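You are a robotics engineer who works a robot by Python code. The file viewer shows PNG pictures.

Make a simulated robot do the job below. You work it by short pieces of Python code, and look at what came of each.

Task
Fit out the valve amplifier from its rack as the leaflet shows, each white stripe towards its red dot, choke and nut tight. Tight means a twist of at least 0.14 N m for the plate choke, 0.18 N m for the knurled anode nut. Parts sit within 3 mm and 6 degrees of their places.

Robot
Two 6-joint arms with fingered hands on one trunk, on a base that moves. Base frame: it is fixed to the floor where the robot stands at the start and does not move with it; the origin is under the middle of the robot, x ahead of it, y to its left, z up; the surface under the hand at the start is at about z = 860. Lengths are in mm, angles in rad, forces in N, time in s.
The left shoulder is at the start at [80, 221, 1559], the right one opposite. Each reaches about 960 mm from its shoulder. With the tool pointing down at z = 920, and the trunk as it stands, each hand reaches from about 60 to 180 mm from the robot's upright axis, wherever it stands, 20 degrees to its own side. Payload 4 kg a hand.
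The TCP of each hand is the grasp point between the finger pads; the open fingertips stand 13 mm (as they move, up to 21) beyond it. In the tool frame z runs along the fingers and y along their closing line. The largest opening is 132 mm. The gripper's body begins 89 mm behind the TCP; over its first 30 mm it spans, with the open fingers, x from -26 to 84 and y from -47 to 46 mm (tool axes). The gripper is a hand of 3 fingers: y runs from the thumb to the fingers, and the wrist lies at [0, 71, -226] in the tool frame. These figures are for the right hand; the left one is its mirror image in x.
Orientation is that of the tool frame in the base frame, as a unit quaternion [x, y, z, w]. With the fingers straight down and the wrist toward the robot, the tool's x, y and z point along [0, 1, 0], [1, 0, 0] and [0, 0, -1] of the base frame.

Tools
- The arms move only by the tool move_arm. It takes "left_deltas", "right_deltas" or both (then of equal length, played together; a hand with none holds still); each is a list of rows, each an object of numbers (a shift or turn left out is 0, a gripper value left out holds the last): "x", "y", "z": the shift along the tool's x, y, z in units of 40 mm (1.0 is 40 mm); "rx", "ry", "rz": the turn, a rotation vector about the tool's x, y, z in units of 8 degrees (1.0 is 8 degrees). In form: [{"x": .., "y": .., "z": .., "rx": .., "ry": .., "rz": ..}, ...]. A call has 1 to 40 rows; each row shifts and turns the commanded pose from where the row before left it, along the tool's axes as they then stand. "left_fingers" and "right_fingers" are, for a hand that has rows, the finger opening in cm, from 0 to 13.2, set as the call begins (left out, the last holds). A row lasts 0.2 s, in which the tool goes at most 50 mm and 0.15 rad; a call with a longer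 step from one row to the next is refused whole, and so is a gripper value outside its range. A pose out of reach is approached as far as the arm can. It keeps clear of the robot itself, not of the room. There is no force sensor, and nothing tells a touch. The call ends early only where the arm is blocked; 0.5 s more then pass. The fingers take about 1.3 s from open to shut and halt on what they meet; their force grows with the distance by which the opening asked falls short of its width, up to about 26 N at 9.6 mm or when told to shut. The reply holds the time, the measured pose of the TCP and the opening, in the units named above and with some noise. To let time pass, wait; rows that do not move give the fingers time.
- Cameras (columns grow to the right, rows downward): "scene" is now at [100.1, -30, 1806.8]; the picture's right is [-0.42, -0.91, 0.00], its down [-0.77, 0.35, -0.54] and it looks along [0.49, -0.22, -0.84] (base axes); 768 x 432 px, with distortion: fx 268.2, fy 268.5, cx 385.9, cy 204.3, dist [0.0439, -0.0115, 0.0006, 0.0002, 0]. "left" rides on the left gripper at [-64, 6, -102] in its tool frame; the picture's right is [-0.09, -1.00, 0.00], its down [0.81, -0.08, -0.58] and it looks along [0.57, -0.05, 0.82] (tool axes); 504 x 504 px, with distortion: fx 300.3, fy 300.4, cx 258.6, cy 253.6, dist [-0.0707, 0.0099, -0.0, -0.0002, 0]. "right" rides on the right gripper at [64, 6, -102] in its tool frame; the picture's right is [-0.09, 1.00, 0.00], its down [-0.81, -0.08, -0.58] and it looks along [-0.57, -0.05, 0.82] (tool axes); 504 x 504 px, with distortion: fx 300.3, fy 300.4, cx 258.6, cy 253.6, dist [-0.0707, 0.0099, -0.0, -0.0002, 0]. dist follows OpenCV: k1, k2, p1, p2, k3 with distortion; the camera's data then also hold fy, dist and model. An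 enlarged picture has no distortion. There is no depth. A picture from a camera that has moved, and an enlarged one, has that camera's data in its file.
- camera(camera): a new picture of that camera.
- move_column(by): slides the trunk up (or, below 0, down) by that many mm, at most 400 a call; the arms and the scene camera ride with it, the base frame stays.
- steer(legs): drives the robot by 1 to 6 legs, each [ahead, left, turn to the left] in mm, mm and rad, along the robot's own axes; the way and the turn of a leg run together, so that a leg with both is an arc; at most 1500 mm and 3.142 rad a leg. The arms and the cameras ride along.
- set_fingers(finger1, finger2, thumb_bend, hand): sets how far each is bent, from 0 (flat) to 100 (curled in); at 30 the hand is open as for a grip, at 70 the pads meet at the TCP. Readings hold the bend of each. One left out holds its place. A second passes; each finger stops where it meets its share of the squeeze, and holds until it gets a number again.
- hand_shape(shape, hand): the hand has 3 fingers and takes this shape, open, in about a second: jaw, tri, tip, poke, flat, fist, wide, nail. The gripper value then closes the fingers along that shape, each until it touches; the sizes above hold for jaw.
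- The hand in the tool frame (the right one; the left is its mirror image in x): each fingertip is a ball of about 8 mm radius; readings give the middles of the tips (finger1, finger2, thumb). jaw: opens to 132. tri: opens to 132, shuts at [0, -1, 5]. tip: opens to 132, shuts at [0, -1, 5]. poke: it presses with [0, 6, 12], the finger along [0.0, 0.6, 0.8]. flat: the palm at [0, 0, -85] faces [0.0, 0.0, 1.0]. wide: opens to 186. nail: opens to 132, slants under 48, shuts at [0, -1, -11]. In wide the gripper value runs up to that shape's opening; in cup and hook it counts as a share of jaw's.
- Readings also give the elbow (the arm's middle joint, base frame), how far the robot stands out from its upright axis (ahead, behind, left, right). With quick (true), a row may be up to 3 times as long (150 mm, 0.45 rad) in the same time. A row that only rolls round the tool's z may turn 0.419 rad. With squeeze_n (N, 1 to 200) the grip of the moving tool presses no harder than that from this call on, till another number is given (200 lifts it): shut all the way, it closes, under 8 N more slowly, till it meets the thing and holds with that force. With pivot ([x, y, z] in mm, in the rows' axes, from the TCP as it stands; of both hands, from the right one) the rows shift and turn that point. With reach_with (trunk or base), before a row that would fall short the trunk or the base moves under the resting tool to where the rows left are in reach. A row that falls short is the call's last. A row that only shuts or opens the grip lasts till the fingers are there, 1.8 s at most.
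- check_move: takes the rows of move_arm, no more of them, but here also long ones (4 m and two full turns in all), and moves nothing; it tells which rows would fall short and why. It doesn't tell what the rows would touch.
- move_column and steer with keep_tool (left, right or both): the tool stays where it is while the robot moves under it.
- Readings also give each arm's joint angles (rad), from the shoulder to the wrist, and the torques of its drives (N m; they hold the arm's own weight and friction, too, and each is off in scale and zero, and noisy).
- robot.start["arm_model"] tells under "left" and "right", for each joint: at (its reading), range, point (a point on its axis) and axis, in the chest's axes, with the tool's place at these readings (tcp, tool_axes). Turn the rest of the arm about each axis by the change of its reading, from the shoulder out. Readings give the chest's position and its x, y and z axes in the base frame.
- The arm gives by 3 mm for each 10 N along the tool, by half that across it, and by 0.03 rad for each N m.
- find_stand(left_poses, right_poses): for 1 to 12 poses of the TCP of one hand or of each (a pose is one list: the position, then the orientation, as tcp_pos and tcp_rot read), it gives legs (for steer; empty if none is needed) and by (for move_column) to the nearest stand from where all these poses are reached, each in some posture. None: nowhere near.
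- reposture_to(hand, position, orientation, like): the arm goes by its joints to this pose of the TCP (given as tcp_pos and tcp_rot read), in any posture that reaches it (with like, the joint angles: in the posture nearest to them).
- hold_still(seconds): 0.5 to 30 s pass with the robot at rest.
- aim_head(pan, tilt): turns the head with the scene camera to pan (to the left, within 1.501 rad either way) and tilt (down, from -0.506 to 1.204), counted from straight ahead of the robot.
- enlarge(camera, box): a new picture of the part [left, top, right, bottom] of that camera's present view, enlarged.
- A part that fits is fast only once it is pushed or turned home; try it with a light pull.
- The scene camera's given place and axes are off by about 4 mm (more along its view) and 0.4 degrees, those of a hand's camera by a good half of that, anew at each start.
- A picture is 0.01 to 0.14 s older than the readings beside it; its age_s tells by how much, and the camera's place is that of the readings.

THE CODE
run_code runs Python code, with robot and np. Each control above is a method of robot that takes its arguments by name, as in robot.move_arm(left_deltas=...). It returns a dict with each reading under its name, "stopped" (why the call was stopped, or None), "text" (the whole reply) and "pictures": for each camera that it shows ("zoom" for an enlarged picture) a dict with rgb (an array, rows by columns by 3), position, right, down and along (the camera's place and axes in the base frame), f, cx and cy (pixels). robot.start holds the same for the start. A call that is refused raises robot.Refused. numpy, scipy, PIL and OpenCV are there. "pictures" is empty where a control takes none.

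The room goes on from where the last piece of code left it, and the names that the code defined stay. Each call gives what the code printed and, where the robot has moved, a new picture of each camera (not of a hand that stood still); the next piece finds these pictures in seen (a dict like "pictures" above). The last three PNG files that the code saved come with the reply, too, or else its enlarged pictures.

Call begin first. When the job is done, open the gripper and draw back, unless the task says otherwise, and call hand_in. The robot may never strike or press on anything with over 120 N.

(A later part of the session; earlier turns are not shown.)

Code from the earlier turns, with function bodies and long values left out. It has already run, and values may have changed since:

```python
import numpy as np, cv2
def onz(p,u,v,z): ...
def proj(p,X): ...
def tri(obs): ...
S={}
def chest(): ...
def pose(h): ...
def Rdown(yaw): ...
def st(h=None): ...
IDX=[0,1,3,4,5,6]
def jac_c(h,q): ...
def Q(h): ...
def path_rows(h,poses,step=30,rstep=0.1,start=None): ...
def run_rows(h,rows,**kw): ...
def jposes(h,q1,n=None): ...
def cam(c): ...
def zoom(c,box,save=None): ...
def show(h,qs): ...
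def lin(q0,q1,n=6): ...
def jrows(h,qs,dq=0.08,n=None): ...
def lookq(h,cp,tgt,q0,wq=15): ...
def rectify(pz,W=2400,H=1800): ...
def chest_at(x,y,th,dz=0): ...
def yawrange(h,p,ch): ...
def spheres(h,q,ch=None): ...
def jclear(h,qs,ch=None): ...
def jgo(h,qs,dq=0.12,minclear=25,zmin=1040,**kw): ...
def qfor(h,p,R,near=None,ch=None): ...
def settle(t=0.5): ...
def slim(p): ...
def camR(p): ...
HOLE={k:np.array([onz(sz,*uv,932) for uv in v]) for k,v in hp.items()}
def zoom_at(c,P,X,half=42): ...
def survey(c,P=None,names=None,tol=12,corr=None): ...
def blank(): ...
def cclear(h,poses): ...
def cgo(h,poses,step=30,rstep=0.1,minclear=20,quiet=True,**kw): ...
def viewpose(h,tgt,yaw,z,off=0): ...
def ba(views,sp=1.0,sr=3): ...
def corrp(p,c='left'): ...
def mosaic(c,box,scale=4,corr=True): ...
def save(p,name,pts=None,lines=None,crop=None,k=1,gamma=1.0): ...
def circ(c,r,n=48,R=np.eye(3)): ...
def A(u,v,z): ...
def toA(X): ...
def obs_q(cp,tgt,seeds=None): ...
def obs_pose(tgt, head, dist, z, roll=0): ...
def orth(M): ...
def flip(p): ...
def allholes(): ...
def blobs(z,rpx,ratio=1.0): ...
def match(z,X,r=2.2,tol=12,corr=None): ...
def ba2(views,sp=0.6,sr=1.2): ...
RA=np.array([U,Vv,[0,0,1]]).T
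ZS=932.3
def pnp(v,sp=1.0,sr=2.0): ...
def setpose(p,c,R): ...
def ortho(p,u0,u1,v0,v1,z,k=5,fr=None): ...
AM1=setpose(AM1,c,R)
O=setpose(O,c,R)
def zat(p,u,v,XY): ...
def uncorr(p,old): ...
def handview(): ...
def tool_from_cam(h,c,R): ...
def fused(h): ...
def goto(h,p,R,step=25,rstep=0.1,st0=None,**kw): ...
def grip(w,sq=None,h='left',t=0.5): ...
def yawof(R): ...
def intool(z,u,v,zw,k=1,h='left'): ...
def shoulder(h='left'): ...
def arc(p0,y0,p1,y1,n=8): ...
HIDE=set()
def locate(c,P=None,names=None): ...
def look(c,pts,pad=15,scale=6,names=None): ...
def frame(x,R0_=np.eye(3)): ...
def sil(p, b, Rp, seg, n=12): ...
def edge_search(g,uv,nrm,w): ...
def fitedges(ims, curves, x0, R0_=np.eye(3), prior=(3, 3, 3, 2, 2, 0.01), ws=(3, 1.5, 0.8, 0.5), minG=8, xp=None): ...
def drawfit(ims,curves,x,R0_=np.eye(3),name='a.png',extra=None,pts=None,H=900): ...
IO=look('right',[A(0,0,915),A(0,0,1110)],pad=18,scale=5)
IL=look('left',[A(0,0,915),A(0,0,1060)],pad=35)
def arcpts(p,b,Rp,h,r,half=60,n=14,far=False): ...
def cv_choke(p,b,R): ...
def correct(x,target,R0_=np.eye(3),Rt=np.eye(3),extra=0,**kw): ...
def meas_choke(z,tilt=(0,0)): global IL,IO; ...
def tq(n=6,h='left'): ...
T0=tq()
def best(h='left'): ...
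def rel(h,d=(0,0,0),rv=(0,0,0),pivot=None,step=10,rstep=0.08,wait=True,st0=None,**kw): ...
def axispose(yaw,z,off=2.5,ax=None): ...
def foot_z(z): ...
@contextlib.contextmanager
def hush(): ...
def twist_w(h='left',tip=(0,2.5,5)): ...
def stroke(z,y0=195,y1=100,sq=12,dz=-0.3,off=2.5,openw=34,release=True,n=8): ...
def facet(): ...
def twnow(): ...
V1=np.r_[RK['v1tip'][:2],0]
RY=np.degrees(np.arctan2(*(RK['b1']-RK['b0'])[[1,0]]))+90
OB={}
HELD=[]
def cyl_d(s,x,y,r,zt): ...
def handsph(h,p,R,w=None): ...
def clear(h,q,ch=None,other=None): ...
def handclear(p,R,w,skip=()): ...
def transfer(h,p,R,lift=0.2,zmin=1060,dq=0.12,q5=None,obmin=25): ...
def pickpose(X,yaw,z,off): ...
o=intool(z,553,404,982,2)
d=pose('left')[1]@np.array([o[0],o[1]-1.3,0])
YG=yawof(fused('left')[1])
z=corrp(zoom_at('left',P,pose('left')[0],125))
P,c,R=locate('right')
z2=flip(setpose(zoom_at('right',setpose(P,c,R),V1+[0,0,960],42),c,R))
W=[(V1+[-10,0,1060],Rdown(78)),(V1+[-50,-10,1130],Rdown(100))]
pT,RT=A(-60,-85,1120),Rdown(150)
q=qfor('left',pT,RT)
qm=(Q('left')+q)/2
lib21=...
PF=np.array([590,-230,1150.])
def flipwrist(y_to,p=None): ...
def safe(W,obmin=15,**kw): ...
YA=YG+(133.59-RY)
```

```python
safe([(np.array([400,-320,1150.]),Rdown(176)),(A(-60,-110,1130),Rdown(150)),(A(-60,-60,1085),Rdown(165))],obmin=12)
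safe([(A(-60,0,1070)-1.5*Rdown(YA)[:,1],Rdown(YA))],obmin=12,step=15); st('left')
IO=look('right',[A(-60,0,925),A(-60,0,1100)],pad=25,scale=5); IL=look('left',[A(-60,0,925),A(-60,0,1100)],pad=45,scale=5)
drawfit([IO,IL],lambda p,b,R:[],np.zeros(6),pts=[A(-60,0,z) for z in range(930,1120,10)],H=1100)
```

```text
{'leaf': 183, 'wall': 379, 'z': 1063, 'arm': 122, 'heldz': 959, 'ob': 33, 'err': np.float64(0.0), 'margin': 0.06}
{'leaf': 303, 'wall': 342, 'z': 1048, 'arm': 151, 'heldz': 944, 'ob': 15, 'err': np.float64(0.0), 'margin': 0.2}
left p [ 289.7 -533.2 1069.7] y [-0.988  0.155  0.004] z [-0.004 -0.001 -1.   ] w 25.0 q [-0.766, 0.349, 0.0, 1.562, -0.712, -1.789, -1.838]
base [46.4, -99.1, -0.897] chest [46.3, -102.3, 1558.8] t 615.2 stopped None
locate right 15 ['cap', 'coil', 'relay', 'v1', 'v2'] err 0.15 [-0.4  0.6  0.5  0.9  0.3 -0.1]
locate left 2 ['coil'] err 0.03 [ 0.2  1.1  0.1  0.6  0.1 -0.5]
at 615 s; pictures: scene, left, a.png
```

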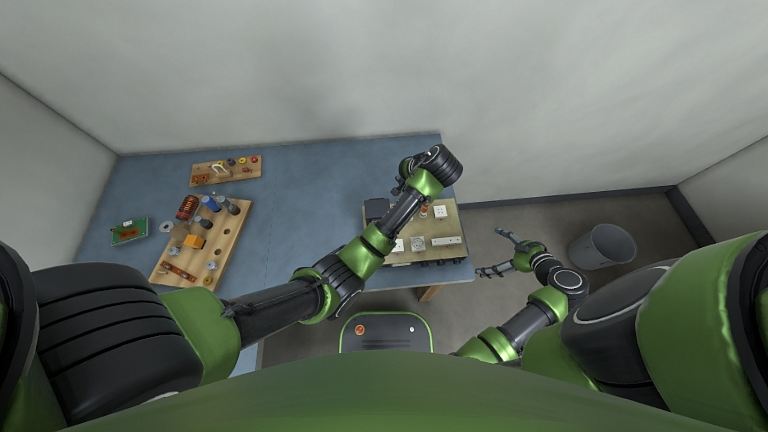

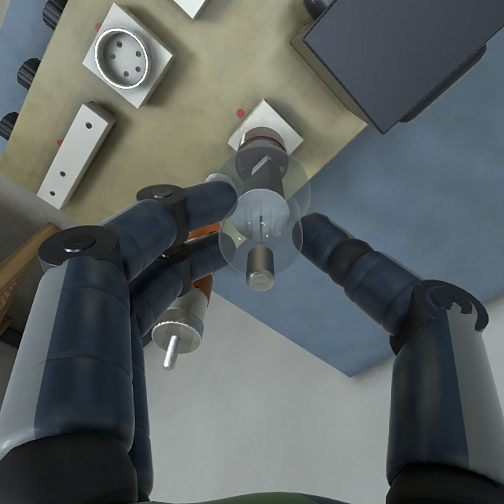

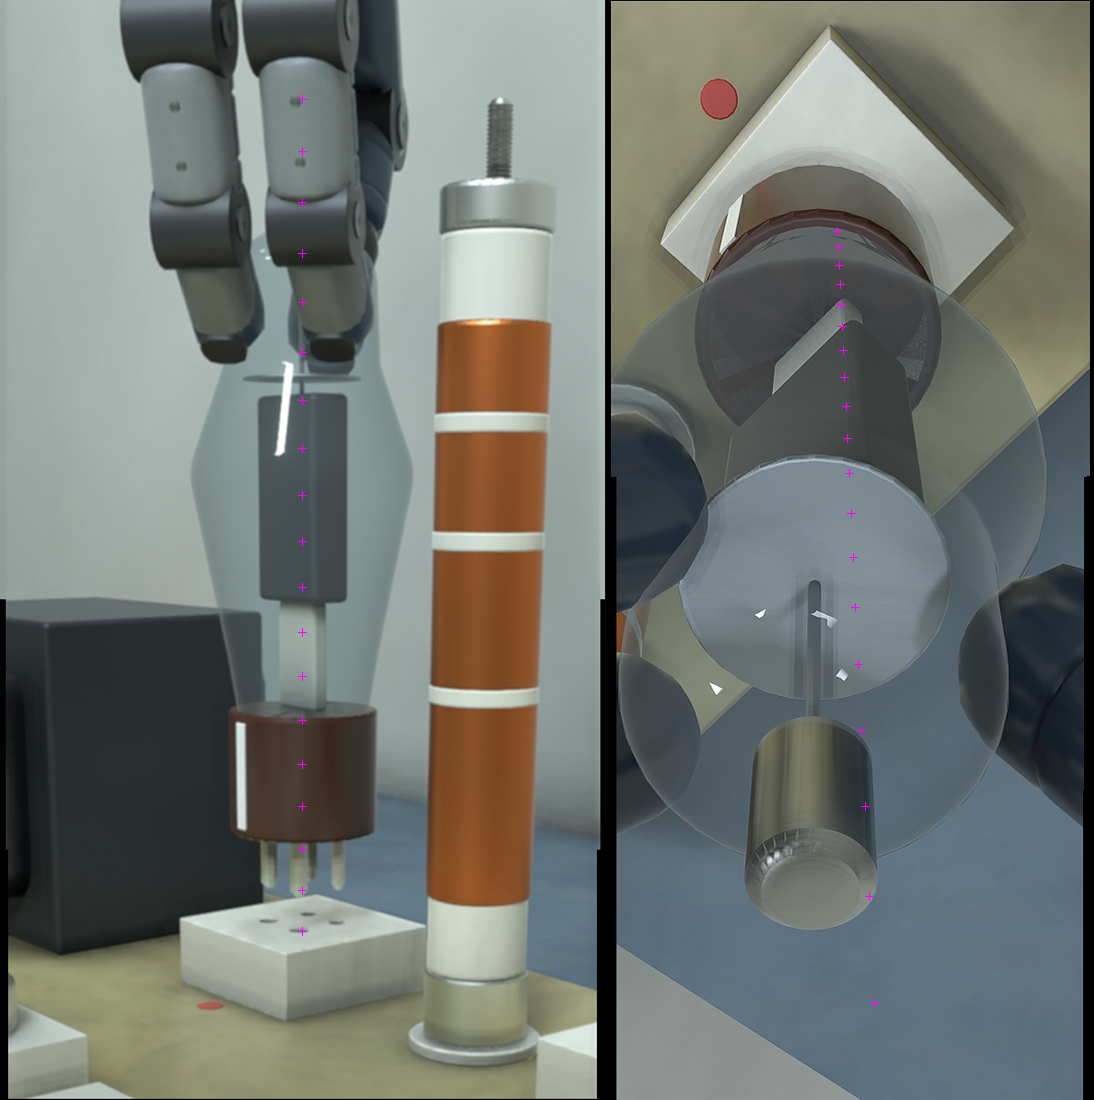

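```python
lib22=r'''
SOCK=dict(v1=(-60,0,21,21),v2=(60,0,21,21),cap=(-173,-110,21,21),relay=(-107,-110,21,21),small=(-37,-110,23,23),coil=(60,-110,50,11))
def seg(a,b,n=14): return np.linspace(np.array(a,float),np.array(b,float),n)
def sock_curves(k,dot=True):
    u,v,a,b=SOCK[k]; C=[A(u-a,v-b,ZS),A(u+a,v-b,ZS),A(u+a,v+b,ZS),A(u-a,v+b,ZS)]; out=[]
    for i in range(4):
        p,q=C[i],C[(i+1)%4]; d=(q-p)/np.linalg.norm(q-p); out.append(seg(p+d*2,q-d*2,20))
    if dot: out.append(circ(A(u,v-b-6,917.5),3.0,16)[:-1])
    return out
def refine(im,curves,hide=None,prior=(0.7,0.7,0.7,0.08,0.08,0.08)):
    # fit the camera to fixed edges; hide(uv)->bool marks covered picture points
    piv=im['position']; cs=[]
    for c in curves:
        uv=proj(im,c); H,W=im['rgb'].shape[:2]; ok=(uv[:,0]>8)&(uv[:,1]>8)&(uv[:,0]<W-8)&(uv[:,1]<H-8)
        if hide is not None: ok&=~hide(c)
        idx=np.flatnonzero(ok)
        for run in np.split(idx,np.flatnonzero(np.diff(idx)>1)+1):
            if len(run)>=3: cs.append(c[run]-piv)
    x=fitedges([im],lambda p,b,R:[c@R.T+b for c in cs],np.r_[piv,0,0,0],prior=prior,ws=(1.6,0.8,0.4))
    b,R=frame(x); c2=R.T@(piv-b)+piv; R2=R.T@im['R']; print('refine shift',(c2-piv).round(2),x[3:].round(3))
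    q=setpose(im,c2,R2); q['c']=c2; q['R']=R2; return q
def occl(im,b,Rp,prof,margin=1.5):
    S_=np.array([(*(b+Rp[:,2]*h),r) for h,r in prof]); o=im['position']
    S_=np.vstack([S_,handsph('left',*tool_from_cam('left',IL['c'],IL['R']))[3:]+[0,0,0,2]])
    def hide(X):
        out=np.zeros(len(X),bool)
        for i,x in enumerate(X):
            d=(x-o); L=np.linalg.norm(d); d/=L; t=(S_[:,:3]-o)@d; dist=np.linalg.norm(S_[:,:3]-o-t[:,None]*d,axis=1)
            out[i]=((dist<S_[:,3]+margin)&(t<L+5)&(t>0)).any()
        return out
    return hide
def arcpts(p,b,Rp,h,r,half=60,n=14,far=False):
    a=Rp[:,2]; w=np.array(p['position'])-b; w=w-a*(w@a); w/=np.linalg.norm(w); s=np.cross(a,w); t=np.radians(np.linspace(-half,half,n))[:,None]
    return b+h*a+r*((-1 if far else 1)*np.cos(t)*w+np.sin(t)*s)
def pinsil(p,b,Rp,pins,h0,h1):
    out=[]
    for u,v,r in pins: out+=list(sil(p,b+Rp@[u,v,0],Rp,(h0,h1,r),6))
    return out
'''
open('lib22.py','w').write(lib22); exec(lib22)
VPROF=[(2,17),(15,17),(28,17),(50,21),(78,25),(105,18)]
b0=A(-60,0,954)
IL=refine(IL,sock_curves('v1'),occl(IL,b0,RA,VPROF))
VPINS=[(-5.5,5.8,1.6),(5.5,5.8,1.6),(-5.9,-5.8,2.0),(5.9,-5.8,2.0)]
def cv_valve(p,b,R):
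    if p['cam']=='right': return [*sil(p,b,R,(3,25,17),10),arcpts(p,b,R,0,16.6,50),*pinsil(p,b,R,[VPINS[1],VPINS[2]],-9,-3)]
    return [arcpts(p,b,R,0.6,17,70),arcpts(p,b,R,98,12.5,100,24),arcpts(p,b,R,98,12.5,60,14,True)]
xv=fitedges([IO,IL],cv_valve,np.r_[b0,0,0,0],RA,prior=(3,3,3,2,2,3)); print(toA(xv[:3]),xv[3:])
IO2=look('right',[A(-60,0,925),A(-60,0,985)],pad=18,scale=6)
drawfit([IO2,IL],cv_valve,xv,RA,extra=sock_curves('v1'),H=1100)
```

```text
fit res [(20, -0.01, 0.04), (3, 0.01, 0.01), None, (20, 0.01, 0.02), (7, -0.15, 0.27)]
refine shift [ 1.25 -0.45  1.39] [ 0.021  0.005 -0.012]
fit res [(10, 0.39, 0.03), (10, -0.62, 0.34), (14, -0.03, 0.19), (6, 0.12, 0.17), (6, -0.2, 0.14), (5, 0.06, 0.05), (6, -0.05, 0.08), (9, 0.22, 0.24), (22, 0.01, 0.22), (2, 0.16, 0.41)]
[-57.743  -1.215 955.191] [ 0.545 -0.017  0.648]
locate right 15 ['cap', 'coil', 'relay', 'v1', 'v2'] err 0.16 [-0.4  0.5  0.4  0.9  0.3 -0.1]
at 615 s; pictures: a.png
```

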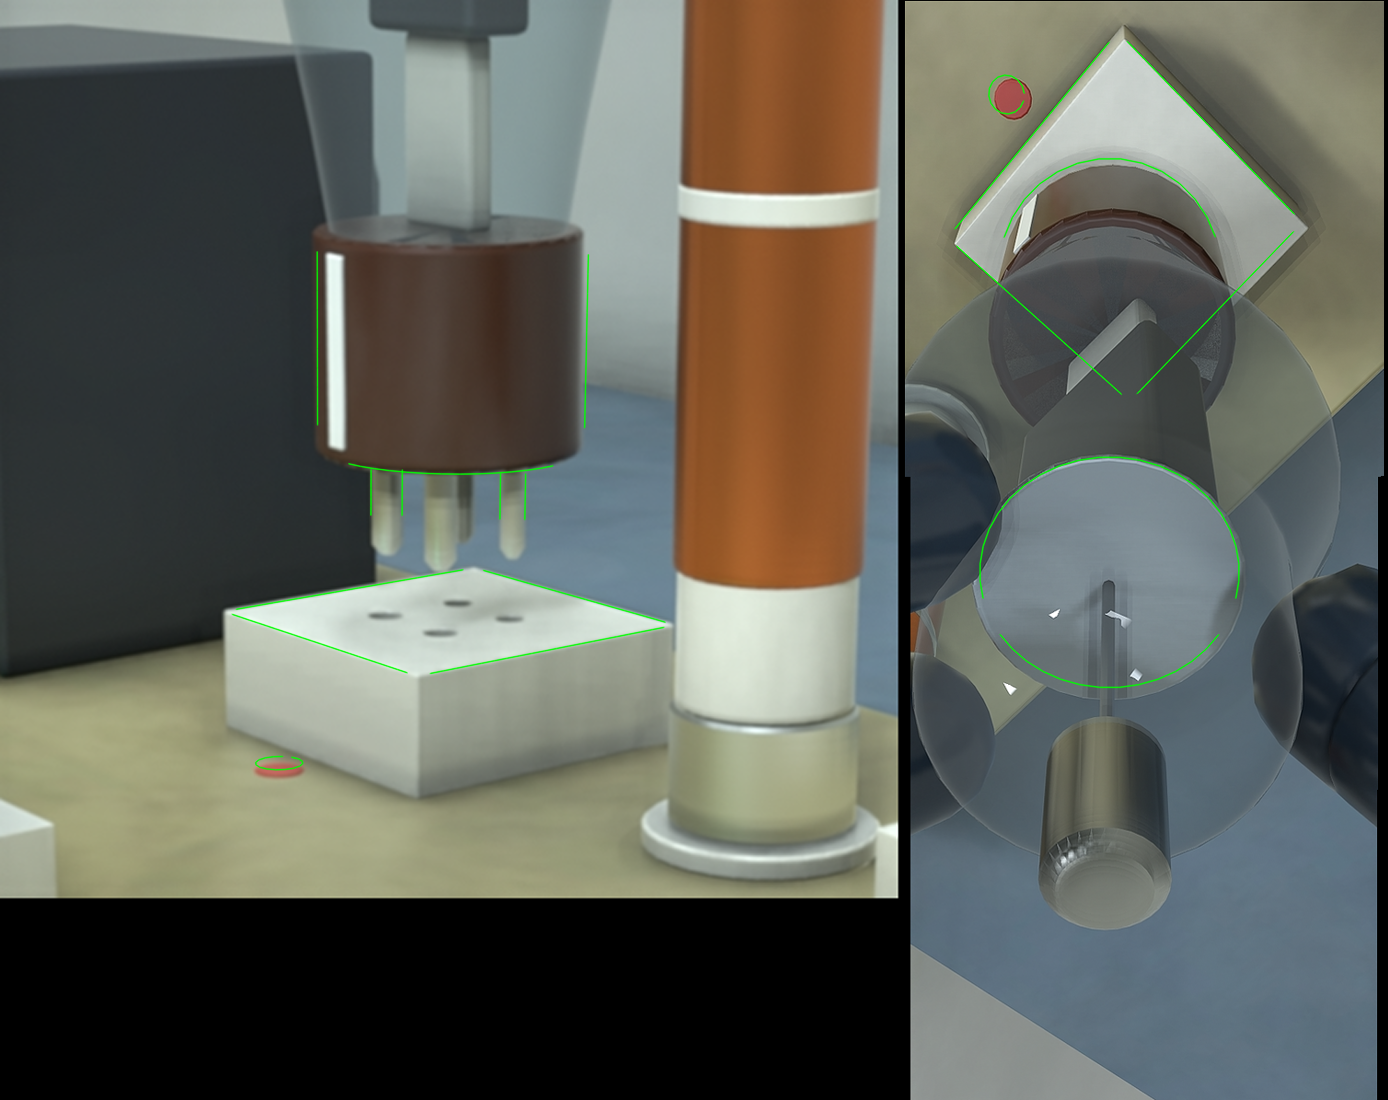

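```python
lib23=r'''
def redblob(z,X,r=3.0,tol=3.5):
    uv=proj(z,X); d=X-z['position']; s=z['f']/np.linalg.norm(d); ratio=abs(d[2])/np.linalg.norm(d)
    g=z['rgb'].astype(np.float32); red=cv2.GaussianBlur((g[...,0]-g[...,1])/(g[...,0]+g[...,1]+20),(0,0),0.7)
    n,lab,stt,cen=cv2.connectedComponentsWithStats((red>0.16).astype(np.uint8))
    for i in range(1,n):
        a=stt[i,4]/(np.pi*(r*s)**2*ratio)*np.abs((d/np.linalg.norm(d))@z['along'])**3
        if np.linalg.norm(cen[i]-uv)<tol*s and 0.85<a<1.35: return cen[i],a
    return None
_survey0=globals().get('_survey0',survey)
def survey(c,P=None,names=None,tol=12,corr=None):
    P=P or cam(c); v=_survey0(c,P,[k for k in names if not k.startswith('d_')] or ['none'],tol,corr)
    for k in names:
        if not k.startswith('d_'): continue
        X=HOLE[k][0]; uv=proj(P,X)
        if (X-P['position'])@P['along']<30 or uv.min()<10 or uv.max()>494: continue
        z=zoom_at(c,P,X); b=redblob(corrp(z,c),X)
        if b is not None: v['obs'].append((k,0,(b[0][0]-z['cx'])/z['f'],(b[0][1]-z['cy'])/z['f'],0))
    return v
def sides(p,b,R,h,r,half=25,n=7):
    a=R[:,2]; w=np.array(p['position'])-b; w=w-a*(w@a); D=np.linalg.norm(w); w/=D; s=np.cross(a,w); t=(np.arccos(min(r/D,1))+np.radians(np.linspace(-half,half,n)))[:,None]
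    return [b+h*a+r*(np.cos(t)*w+sg*np.sin(t)*s) for sg in(1,-1)]
'''
open('lib23.py','w').write(lib23); exec(lib23)
for k,(u,v,a,b) in SOCK.items():
    X=A(u,v-b-6,916.5); ob=[]
    for im in (AM1,O,IO2):
        try: r_=redblob(im,X)
        except Exception as e: r_=None
        if r_ is not None: ob.append((im,*r_[0])); print(k,round(r_[1],2),toA(onz(im,*r_[0],916.5)))
    if len(ob)>1: print('  tri',toA(tri(ob)[0]))
```

```text
v1 1.14 [-60.018 -27.032 916.5  ]
v1 1.05 [-59.969 -27.059 916.5  ]
v1 1.0 [-60.106 -27.004 916.5  ]
  tri [-60.022 -27.038 916.504]
v2 1.14 [ 59.966 -27.015 916.5  ]
v2 1.11 [ 59.895 -26.966 916.5  ]
  tri [ 59.953 -27.019 916.536]
small 1.08 [ -37.021 -138.863  916.5  ]
coil 1.12 [  59.88  -126.869  916.5  ]
at 615 s; pictures: none, as the robot has not moved
```

```python
for k,(u,v,a,b) in SOCK.items(): HOLE['d_'+k]=A(u,v-b-6,916.5)[None]
def sock_curves(k):
    u,v,a,b=SOCK[k]; C=[A(u-a,v-b,ZS),A(u+a,v-b,ZS),A(u+a,v+b,ZS),A(u-a,v+b,ZS)]
    return [np.array(C+[C[0]]),circ(HOLE['d_'+k][0],3.1,24)]
def cv_valve(p,b,R):
    if p['cam']=='right': return [*sil(p,b,R,(3,24,16.5),10),arcpts(p,b,R,0,16.2,40),*pinsil(p,b,R,[VPINS[1],VPINS[2]],-9,-3),*sil(p,b,R,(131,139,4.5),4)][:7]+[seg(*[b+R[:,2]*h+r*sg*np.cross(R[:,2],(p['position']-b))/np.linalg.norm(np.cross(R[:,2],(p['position']-b))) for h,r in ((45,18.3),(70,23.3))],8) for sg in (1,-1)]
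    return [*sides(p,b,R,27,16.3,15),*sides(p,b,R,99.5,12.5,20),*sil(p,b,R,(130,139,4.5),6)]
def meas(u,v,z,cvf,top=1040,x0=None,name='a.png',prior=(3,3,3,2,2,3),sock=None,pad=20,ws=(2,1.2,0.8,0.5),ltop=1095,lpad=40):
    global IO,IL
    IO=look('right',[A(u,v,920),A(u,v,top)],pad=pad,scale=6); IL=look('left',[A(u,v,905),A(u,v,ltop)],pad=lpad,scale=5)
    x=fitedges([IO,IL],cvf,np.r_[A(u,v,z),0,0,0] if x0 is None else x0,RA,prior=prior,ws=ws); print('offset (amp)',(toA(x[:3])-[u,v,0]).round(2),'rot',x[3:].round(2))
    if name: drawfit([IO,IL],cvf,x,RA,extra=sock_curves(sock) if sock else None,name=name,H=1000)
    return x
xv=meas(-60,0,955,cv_valve,x0=np.r_[A(-58.5,-1,955),0,0,0],sock='v1')
```

```text
locate right 18 ['coil', 'd_cap', 'd_coil', 'd_relay', 'd_small', 'd_v1', 'd_v2', 'relay', 'v1', 'v2'] err 0.13 [-0.6  0.5  0.6  0.8  0.4  0.1]
locate left 3 ['coil', 'd_v1'] err 0.01 [ 0.5  1.3  0.5  0.8  0.1 -0.1]
fit res [(10, 0.01, 0.11), (10, -0.45, 0.01), (14, -0.04, 0.1), (6, 0.19, 0.14), (6, -0.09, 0.14), (5, 0.05, 0.1), (6, -0.0, 0.04), (8, 0.29, 0.01), (8, -0.15, 0.02), (3, -0.16, 0.08), (7, 0.04, 0.07), (5, -0.32, 0.21), (7, -0.06, 0.07), (6, -0.04, 0.02), (6, 0.11, 0.02)]
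offset (amp) [  1.99  -1.15 955.27] rot [-0.18 -0.62  1.16]
at 615 s; pictures: a.png
```

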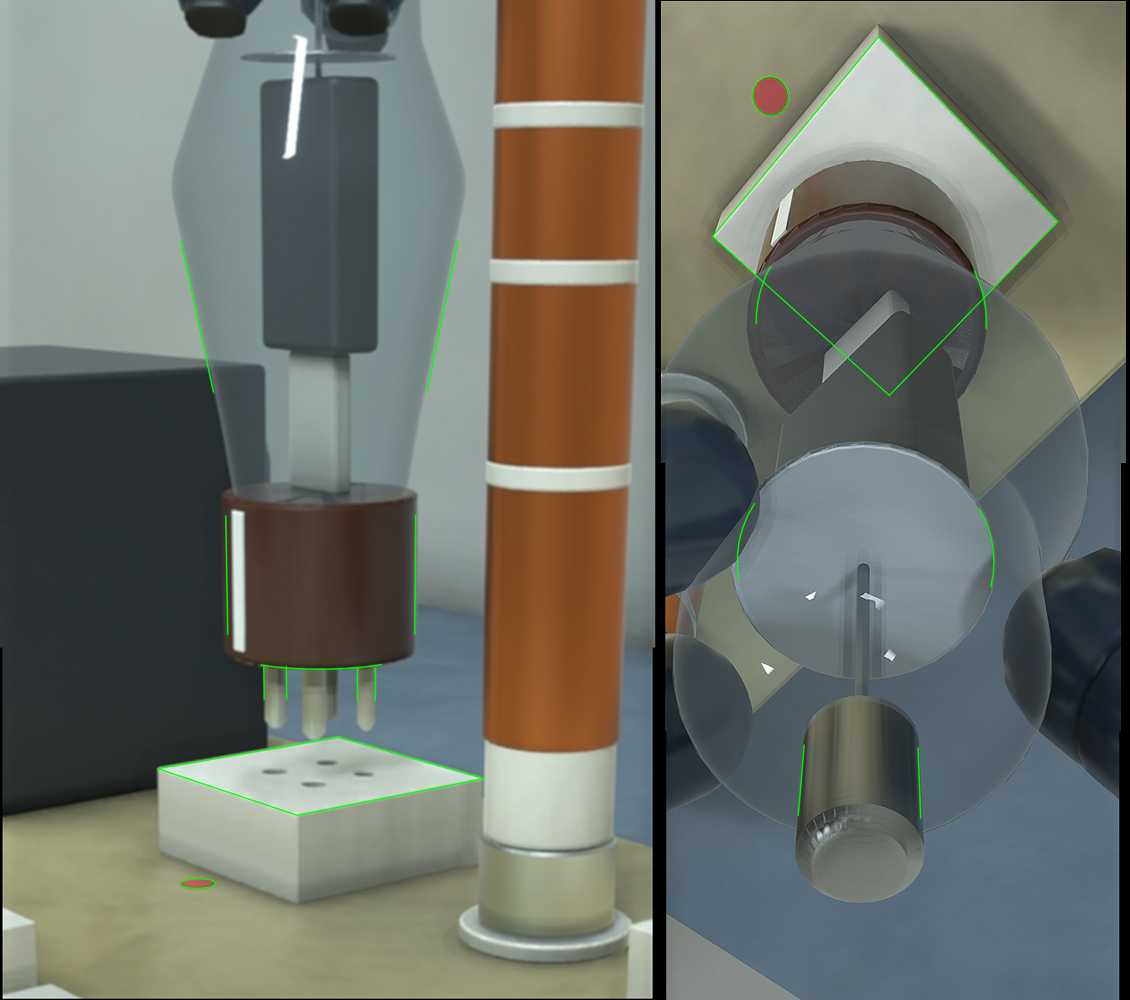

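```python
def stripe(b,R,r,h0,h1,w=1.5,n=8): return [seg(b+R@[s*w,-r,h0],b+R@[s*w,-r,h1],n) for s in (1,-1)]
def cone(p,b,R,h0,r0,h1,r1,n=8):
    s=np.cross(R[:,2],p['position']-b); s/=np.linalg.norm(s); return [seg(b+R[:,2]*h0+sg*r0*s,b+R[:,2]*h1+sg*r1*s,n) for sg in (1,-1)]
def cv_valve(p,b,R):
    if p['cam']=='right': return [*sil(p,b,R,(3,24,17),6),arcpts(p,b,R,0,16.5,40),*pinsil(p,b,R,VPINS[1:],-10,-4),*cone(p,b,R,45,18.1,70,23.1)]
    return [arcpts(p,b,R,0.5,16.8,60,20),*sides(p,b,R,27,17,15),*sides(p,b,R,100,12.7,20),*sil(p,b,R,(130,139,4.5),6)]
xv=fitedges([IO,IL],cv_valve,np.r_[A(-58.7,-1.4,955.2),0,-0.7,0],RA,prior=(3,3,3,2,2,3),ws=(1,0.7,0.4)); print(toA(xv[:3]),xv[3:])
drawfit([IO,IL],cv_valve,xv,RA,H=1000)
b,R=frame(xv,RA); uv=proj(IO,A(-60,0,950)).astype(int)
save(IO,'b.png',crop=[uv[0]-110,uv[1]-170,uv[0]+110,uv[1]+130],k=3.5,lines=cv_valve(IO,b,R)+stripe(b,R,17,3,24))
```

```text
fit res [(6, 0.29, 0.07), (6, 0.02, 0.03), (14, -0.01, 0.1), (6, -0.01, 0.12), (6, -0.09, 0.11), (6, 0.03, 0.09), (6, -0.13, 0.02), (6, -0.11, 0.06), (6, 0.08, 0.03), (8, 0.07, 0.01), (8, -0.13, 0.03), (20, -0.05, 0.06), (7, 0.06, 0.05), (7, -0.02, 0.08), (5, -0.05, 0.12), (7, -0.09, 0.08), (6, -0.02, 0.0), (6, 0.1, 0.0)]
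[-57.452  -1.736 955.385] [-0.253 -0.278 -0.251]
at 615 s; pictures: a.png, b.png
```

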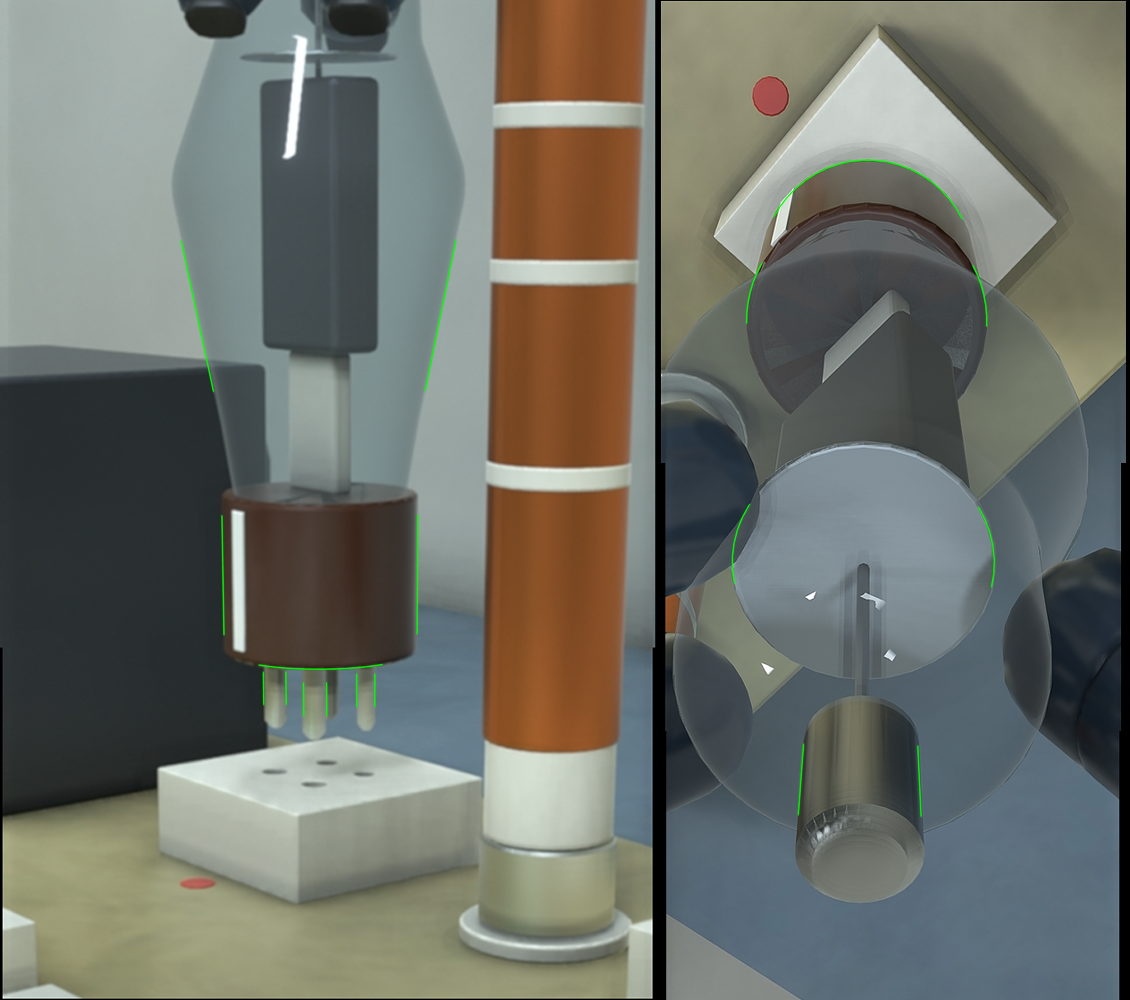

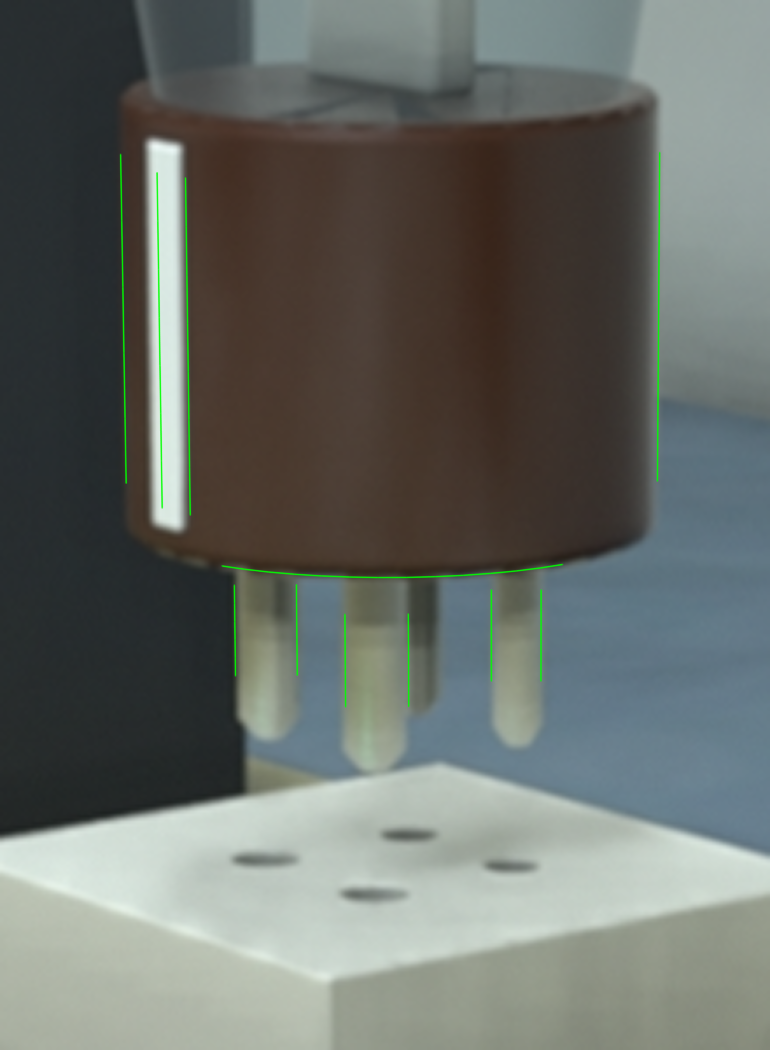

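```python
def corr_part(x,u,v,z,gain=1.0,dead=0.25,**kw):
    b,Rp=frame(x,RA); rv=-x[3:6]*(np.abs(x[3:6])>0.25); d=A(u,v,z)-b; d[:2]*=gain*(np.linalg.norm(d[:2])>dead)
    return rel('left',d,rv,pivot=b,st0=tool_from_cam('left',IL['c'],IL['R']),step=5,**kw)
corr_part(xv,-60,0,948)
xv=meas(-60,0,948,cv_valve,sock='v1',ws=(1.3,0.7,0.4))
```

```text
locate right 18 ['cap', 'coil', 'd_cap', 'd_coil', 'd_relay', 'd_small', 'd_v1', 'd_v2', 'relay', 'v2'] err 0.21 [-0.5  0.6  0.6  1.   0.6 -0.4]
locate left 3 ['coil', 'd_v1'] err 0.01 [0.5 1.  1.3 0.6 0.7 1.2]
fit res [(6, 0.3, 0.04), (6, 0.01, 0.02), (14, -0.01, 0.1), (6, -0.03, 0.13), (6, -0.11, 0.15), (5, 0.05, 0.15), (6, -0.08, 0.01), (6, -0.07, 0.02), (6, 0.08, 0.07), (8, 0.07, 0.01), (8, -0.1, 0.04), (20, -0.03, 0.1), (7, 0.02, 0.02), (7, -0.03, 0.09), (4, -0.04, 0.05), (7, -0.07, 0.07), (6, -0.03, 0.01), (6, 0.11, 0.0)]
offset (amp) [ -0.2    1.07 947.7 ] rot [-0.17 -0.32 -0.04]
at 617 s; pictures: scene, left, a.png
```

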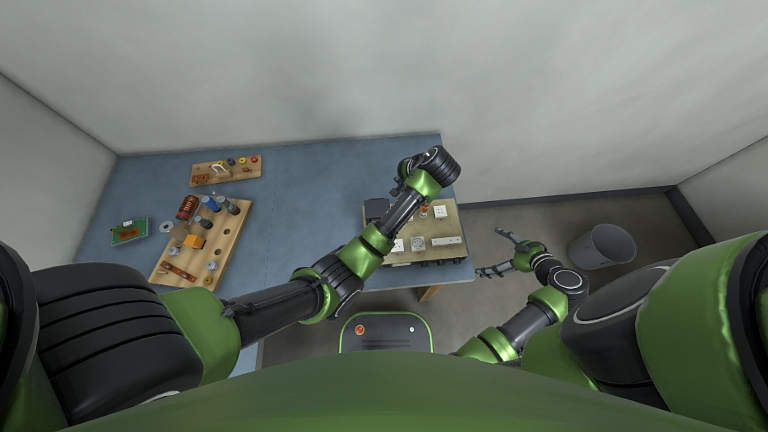

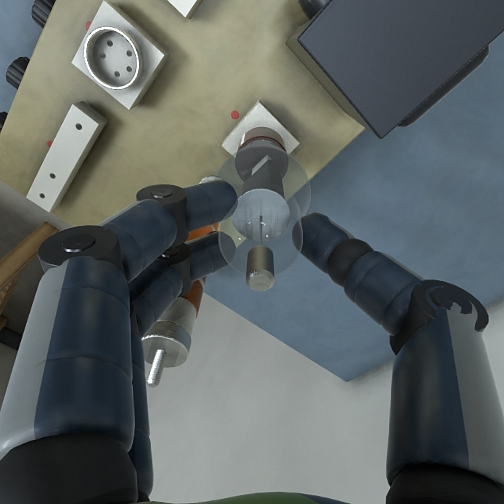

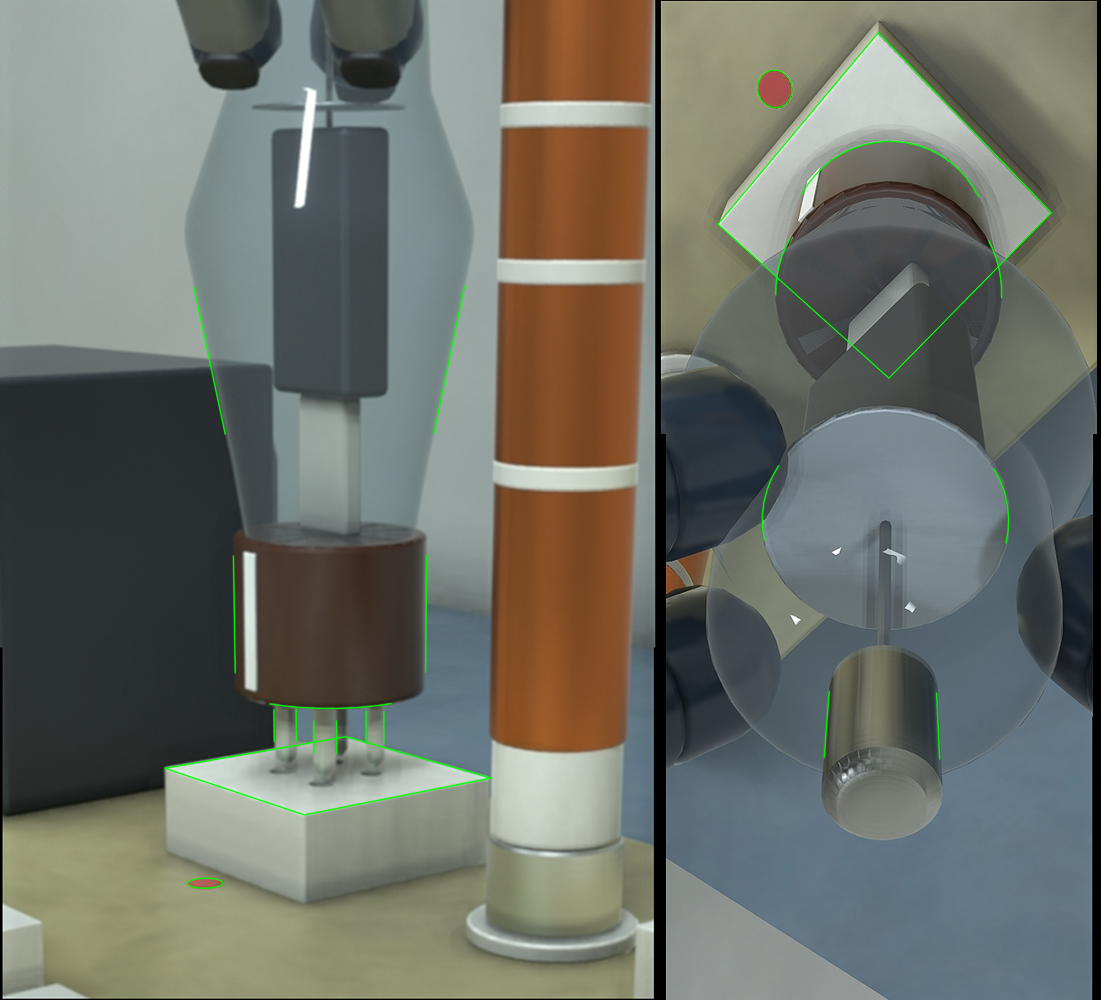

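```python
def servo(x,u,v,z,cvf,tol=0.4,n=4,**kw):
    for i in range(n):
        e=(toA(x[:3])-[u,v,0])[:2]
        if np.linalg.norm(e)<tol and np.abs(x[3:5]).max()<0.7 and abs(x[5])<1.2 and abs(x[2]-z)<1.2: break
        corr_part(x,u,v,z,gain=0.75)
        with hush(): x=meas(u,v,z,cvf,**kw)
        print('servo',(toA(x[:3])-[u,v,0]).round(2),x[3:].round(2))
    return x
def Fz(dT,h='left'):
    T,R,J=jac_c(h,Q(h)); W=np.array([0.3,0.3,0.3,0.05,0.05,0.05]); Jf=J[:3].T/1000
    return chest()[1]@np.linalg.lstsq(Jf/(W[:,None]+0.05),np.array(dT)[IDX]/(W+0.05),rcond=None)[0]
def down(x,u,v,dz,cvf,guess=0.6,**kw):
    s_=rel('left',[0,0,-dz],step=2)
    with hush(): x=meas(u,v,x[2]-dz*guess,cvf,**kw)
    print('down',dz,(toA(x[:3])-[u,v,0]).round(2),x[3:].round(2),'tcp z',pose('left')[0][2],'F',Fz(tq(4)-T0).round(1),s_); return x
xv=servo(xv,-60,0,948,cv_valve,sock='v1',ws=(1.3,0.7,0.4))
T0=tq()
if np.linalg.norm((toA(xv[:3])-[-60,0,0])[:2])<0.6: xv=down(xv,-60,0,4,cv_valve,guess=0.75,sock='v1',ws=(2,1,0.5))
```

```text
servo [ -0.31  -1.39 948.69] [ 0.02  0.43 12.05]
servo [ -0.66  -0.72 946.88] [ 0.17 -0.05  8.03]
servo [ -0.38   0.91 948.71] [  0.47  -0.51 -13.22]
servo [  0.59  -2.19 948.24] [ 0.48  1.54 18.38]
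at 625 s; pictures: scene, left, a.png
```

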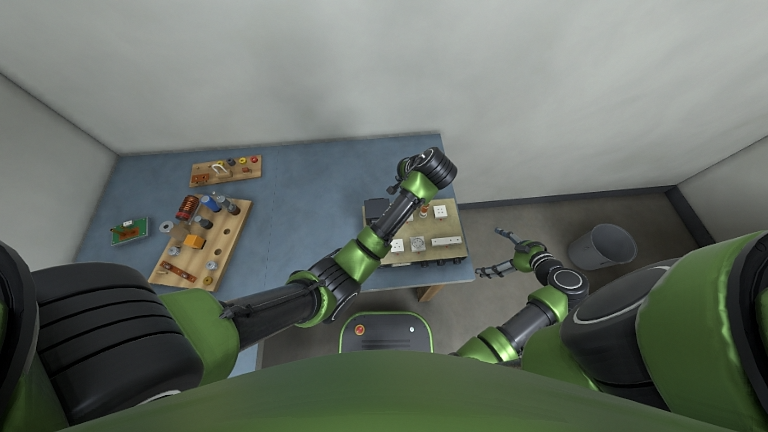

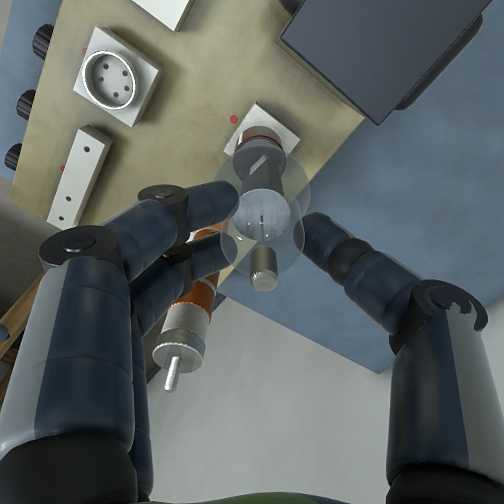

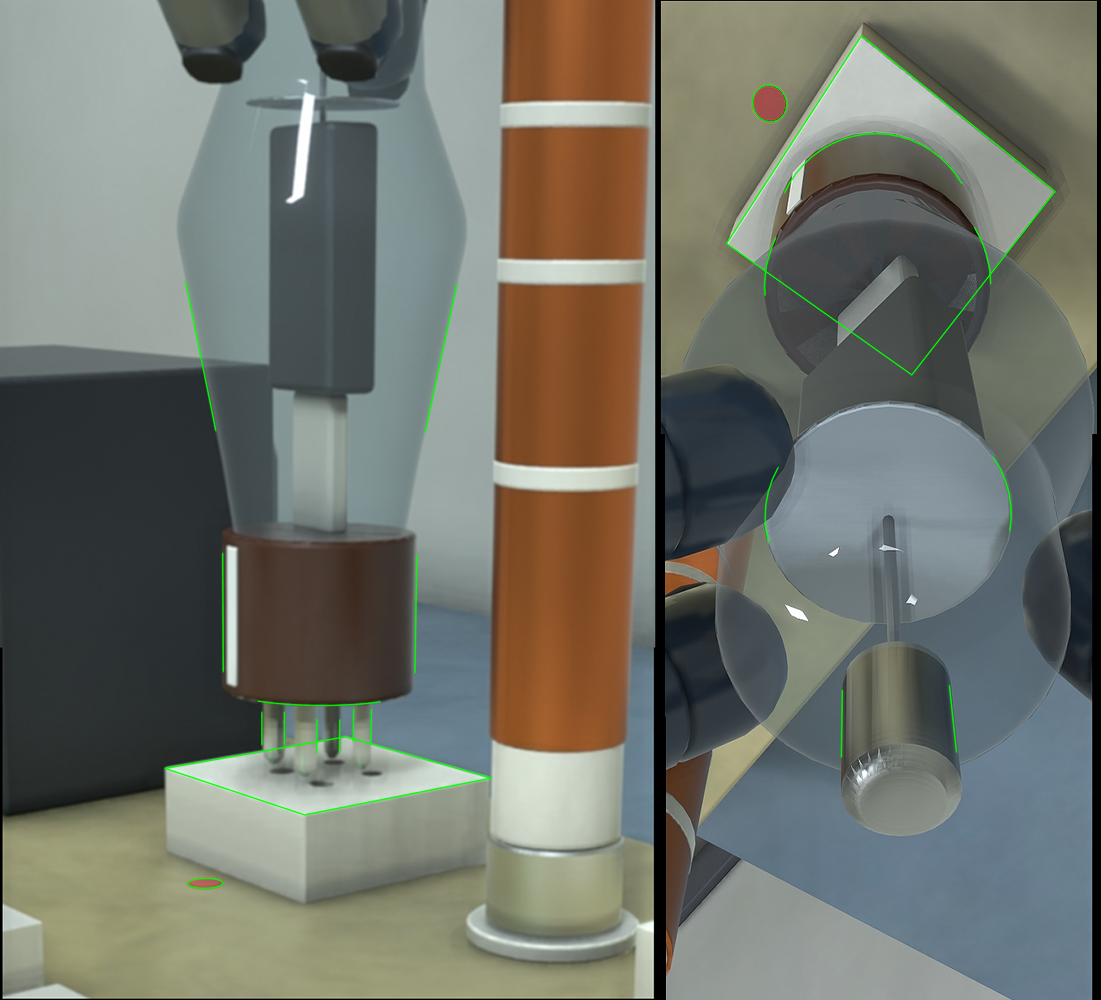

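```python
rel('left',[0,0,4]); rel('left',[0,0,0],[0,0,6.9],pivot=A(-60,0,950))
def cv_valve0(p,b,R):
    if p['cam']=='right': return [*sil(p,b,R,(3,24,17),6),arcpts(p,b,R,0,16.5,40),*cone(p,b,R,45,18.1,70,23.1)]
    return [arcpts(p,b,R,0.5,16.8,60,20),*sides(p,b,R,27,17,15),*sides(p,b,R,100,12.7,20),*sil(p,b,R,(130,139,4.5),6)]
xv=meas(-60,0,952.3,cv_valve0,x0=np.r_[A(-59.5,-2,952.3),0.4,1.4,0],sock='v1',prior=(3,3,3,2,2,0.001),ws=(1.5,0.8,0.4))
def closeup(x,cvf,u,v,z,name='b.png',k=3.5,extra=[]):
    b,R=frame(x,RA); uv=proj(IO,A(u,v,z)).astype(int); H,W=IO['rgb'].shape[:2]
    save(IO,name,crop=[max(0,uv[0]-130),max(0,uv[1]-130),min(W,uv[0]+130),min(H,uv[1]+110)],k=k,lines=list(cvf(IO,b,R))+extra)
closeup(xv,cv_valve,-60,0,945)
```

```text
locate right 19 ['cap', 'coil', 'd_cap', 'd_coil', 'd_relay', 'd_small', 'd_v1', 'd_v2', 'relay', 'v1', 'v2'] err 0.14 [-0.5  0.6  0.6  1.   0.5 -0.1]
locate left 3 ['coil', 'd_v1'] err 0.02 [-0.8 -0.6  0.9 -0.8  1.4  0.9]
fit res [(6, 0.27, 0.06), (6, -0.05, 0.01), (14, -0.03, 0.08), (8, 0.08, 0.02), (8, -0.08, 0.02), (20, -0.01, 0.1), (7, 0.06, 0.04), (7, -0.07, 0.03), (6, 0.08, 0.19), (7, -0.1, 0.07), (6, -0.06, 0.0), (6, 0.1, 0.0)]
offset (amp) [ -0.14  -2.86 952.14] rot [0.33 1.53 0.  ]
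at 627 s; pictures: scene, left, a.png, b.png
```

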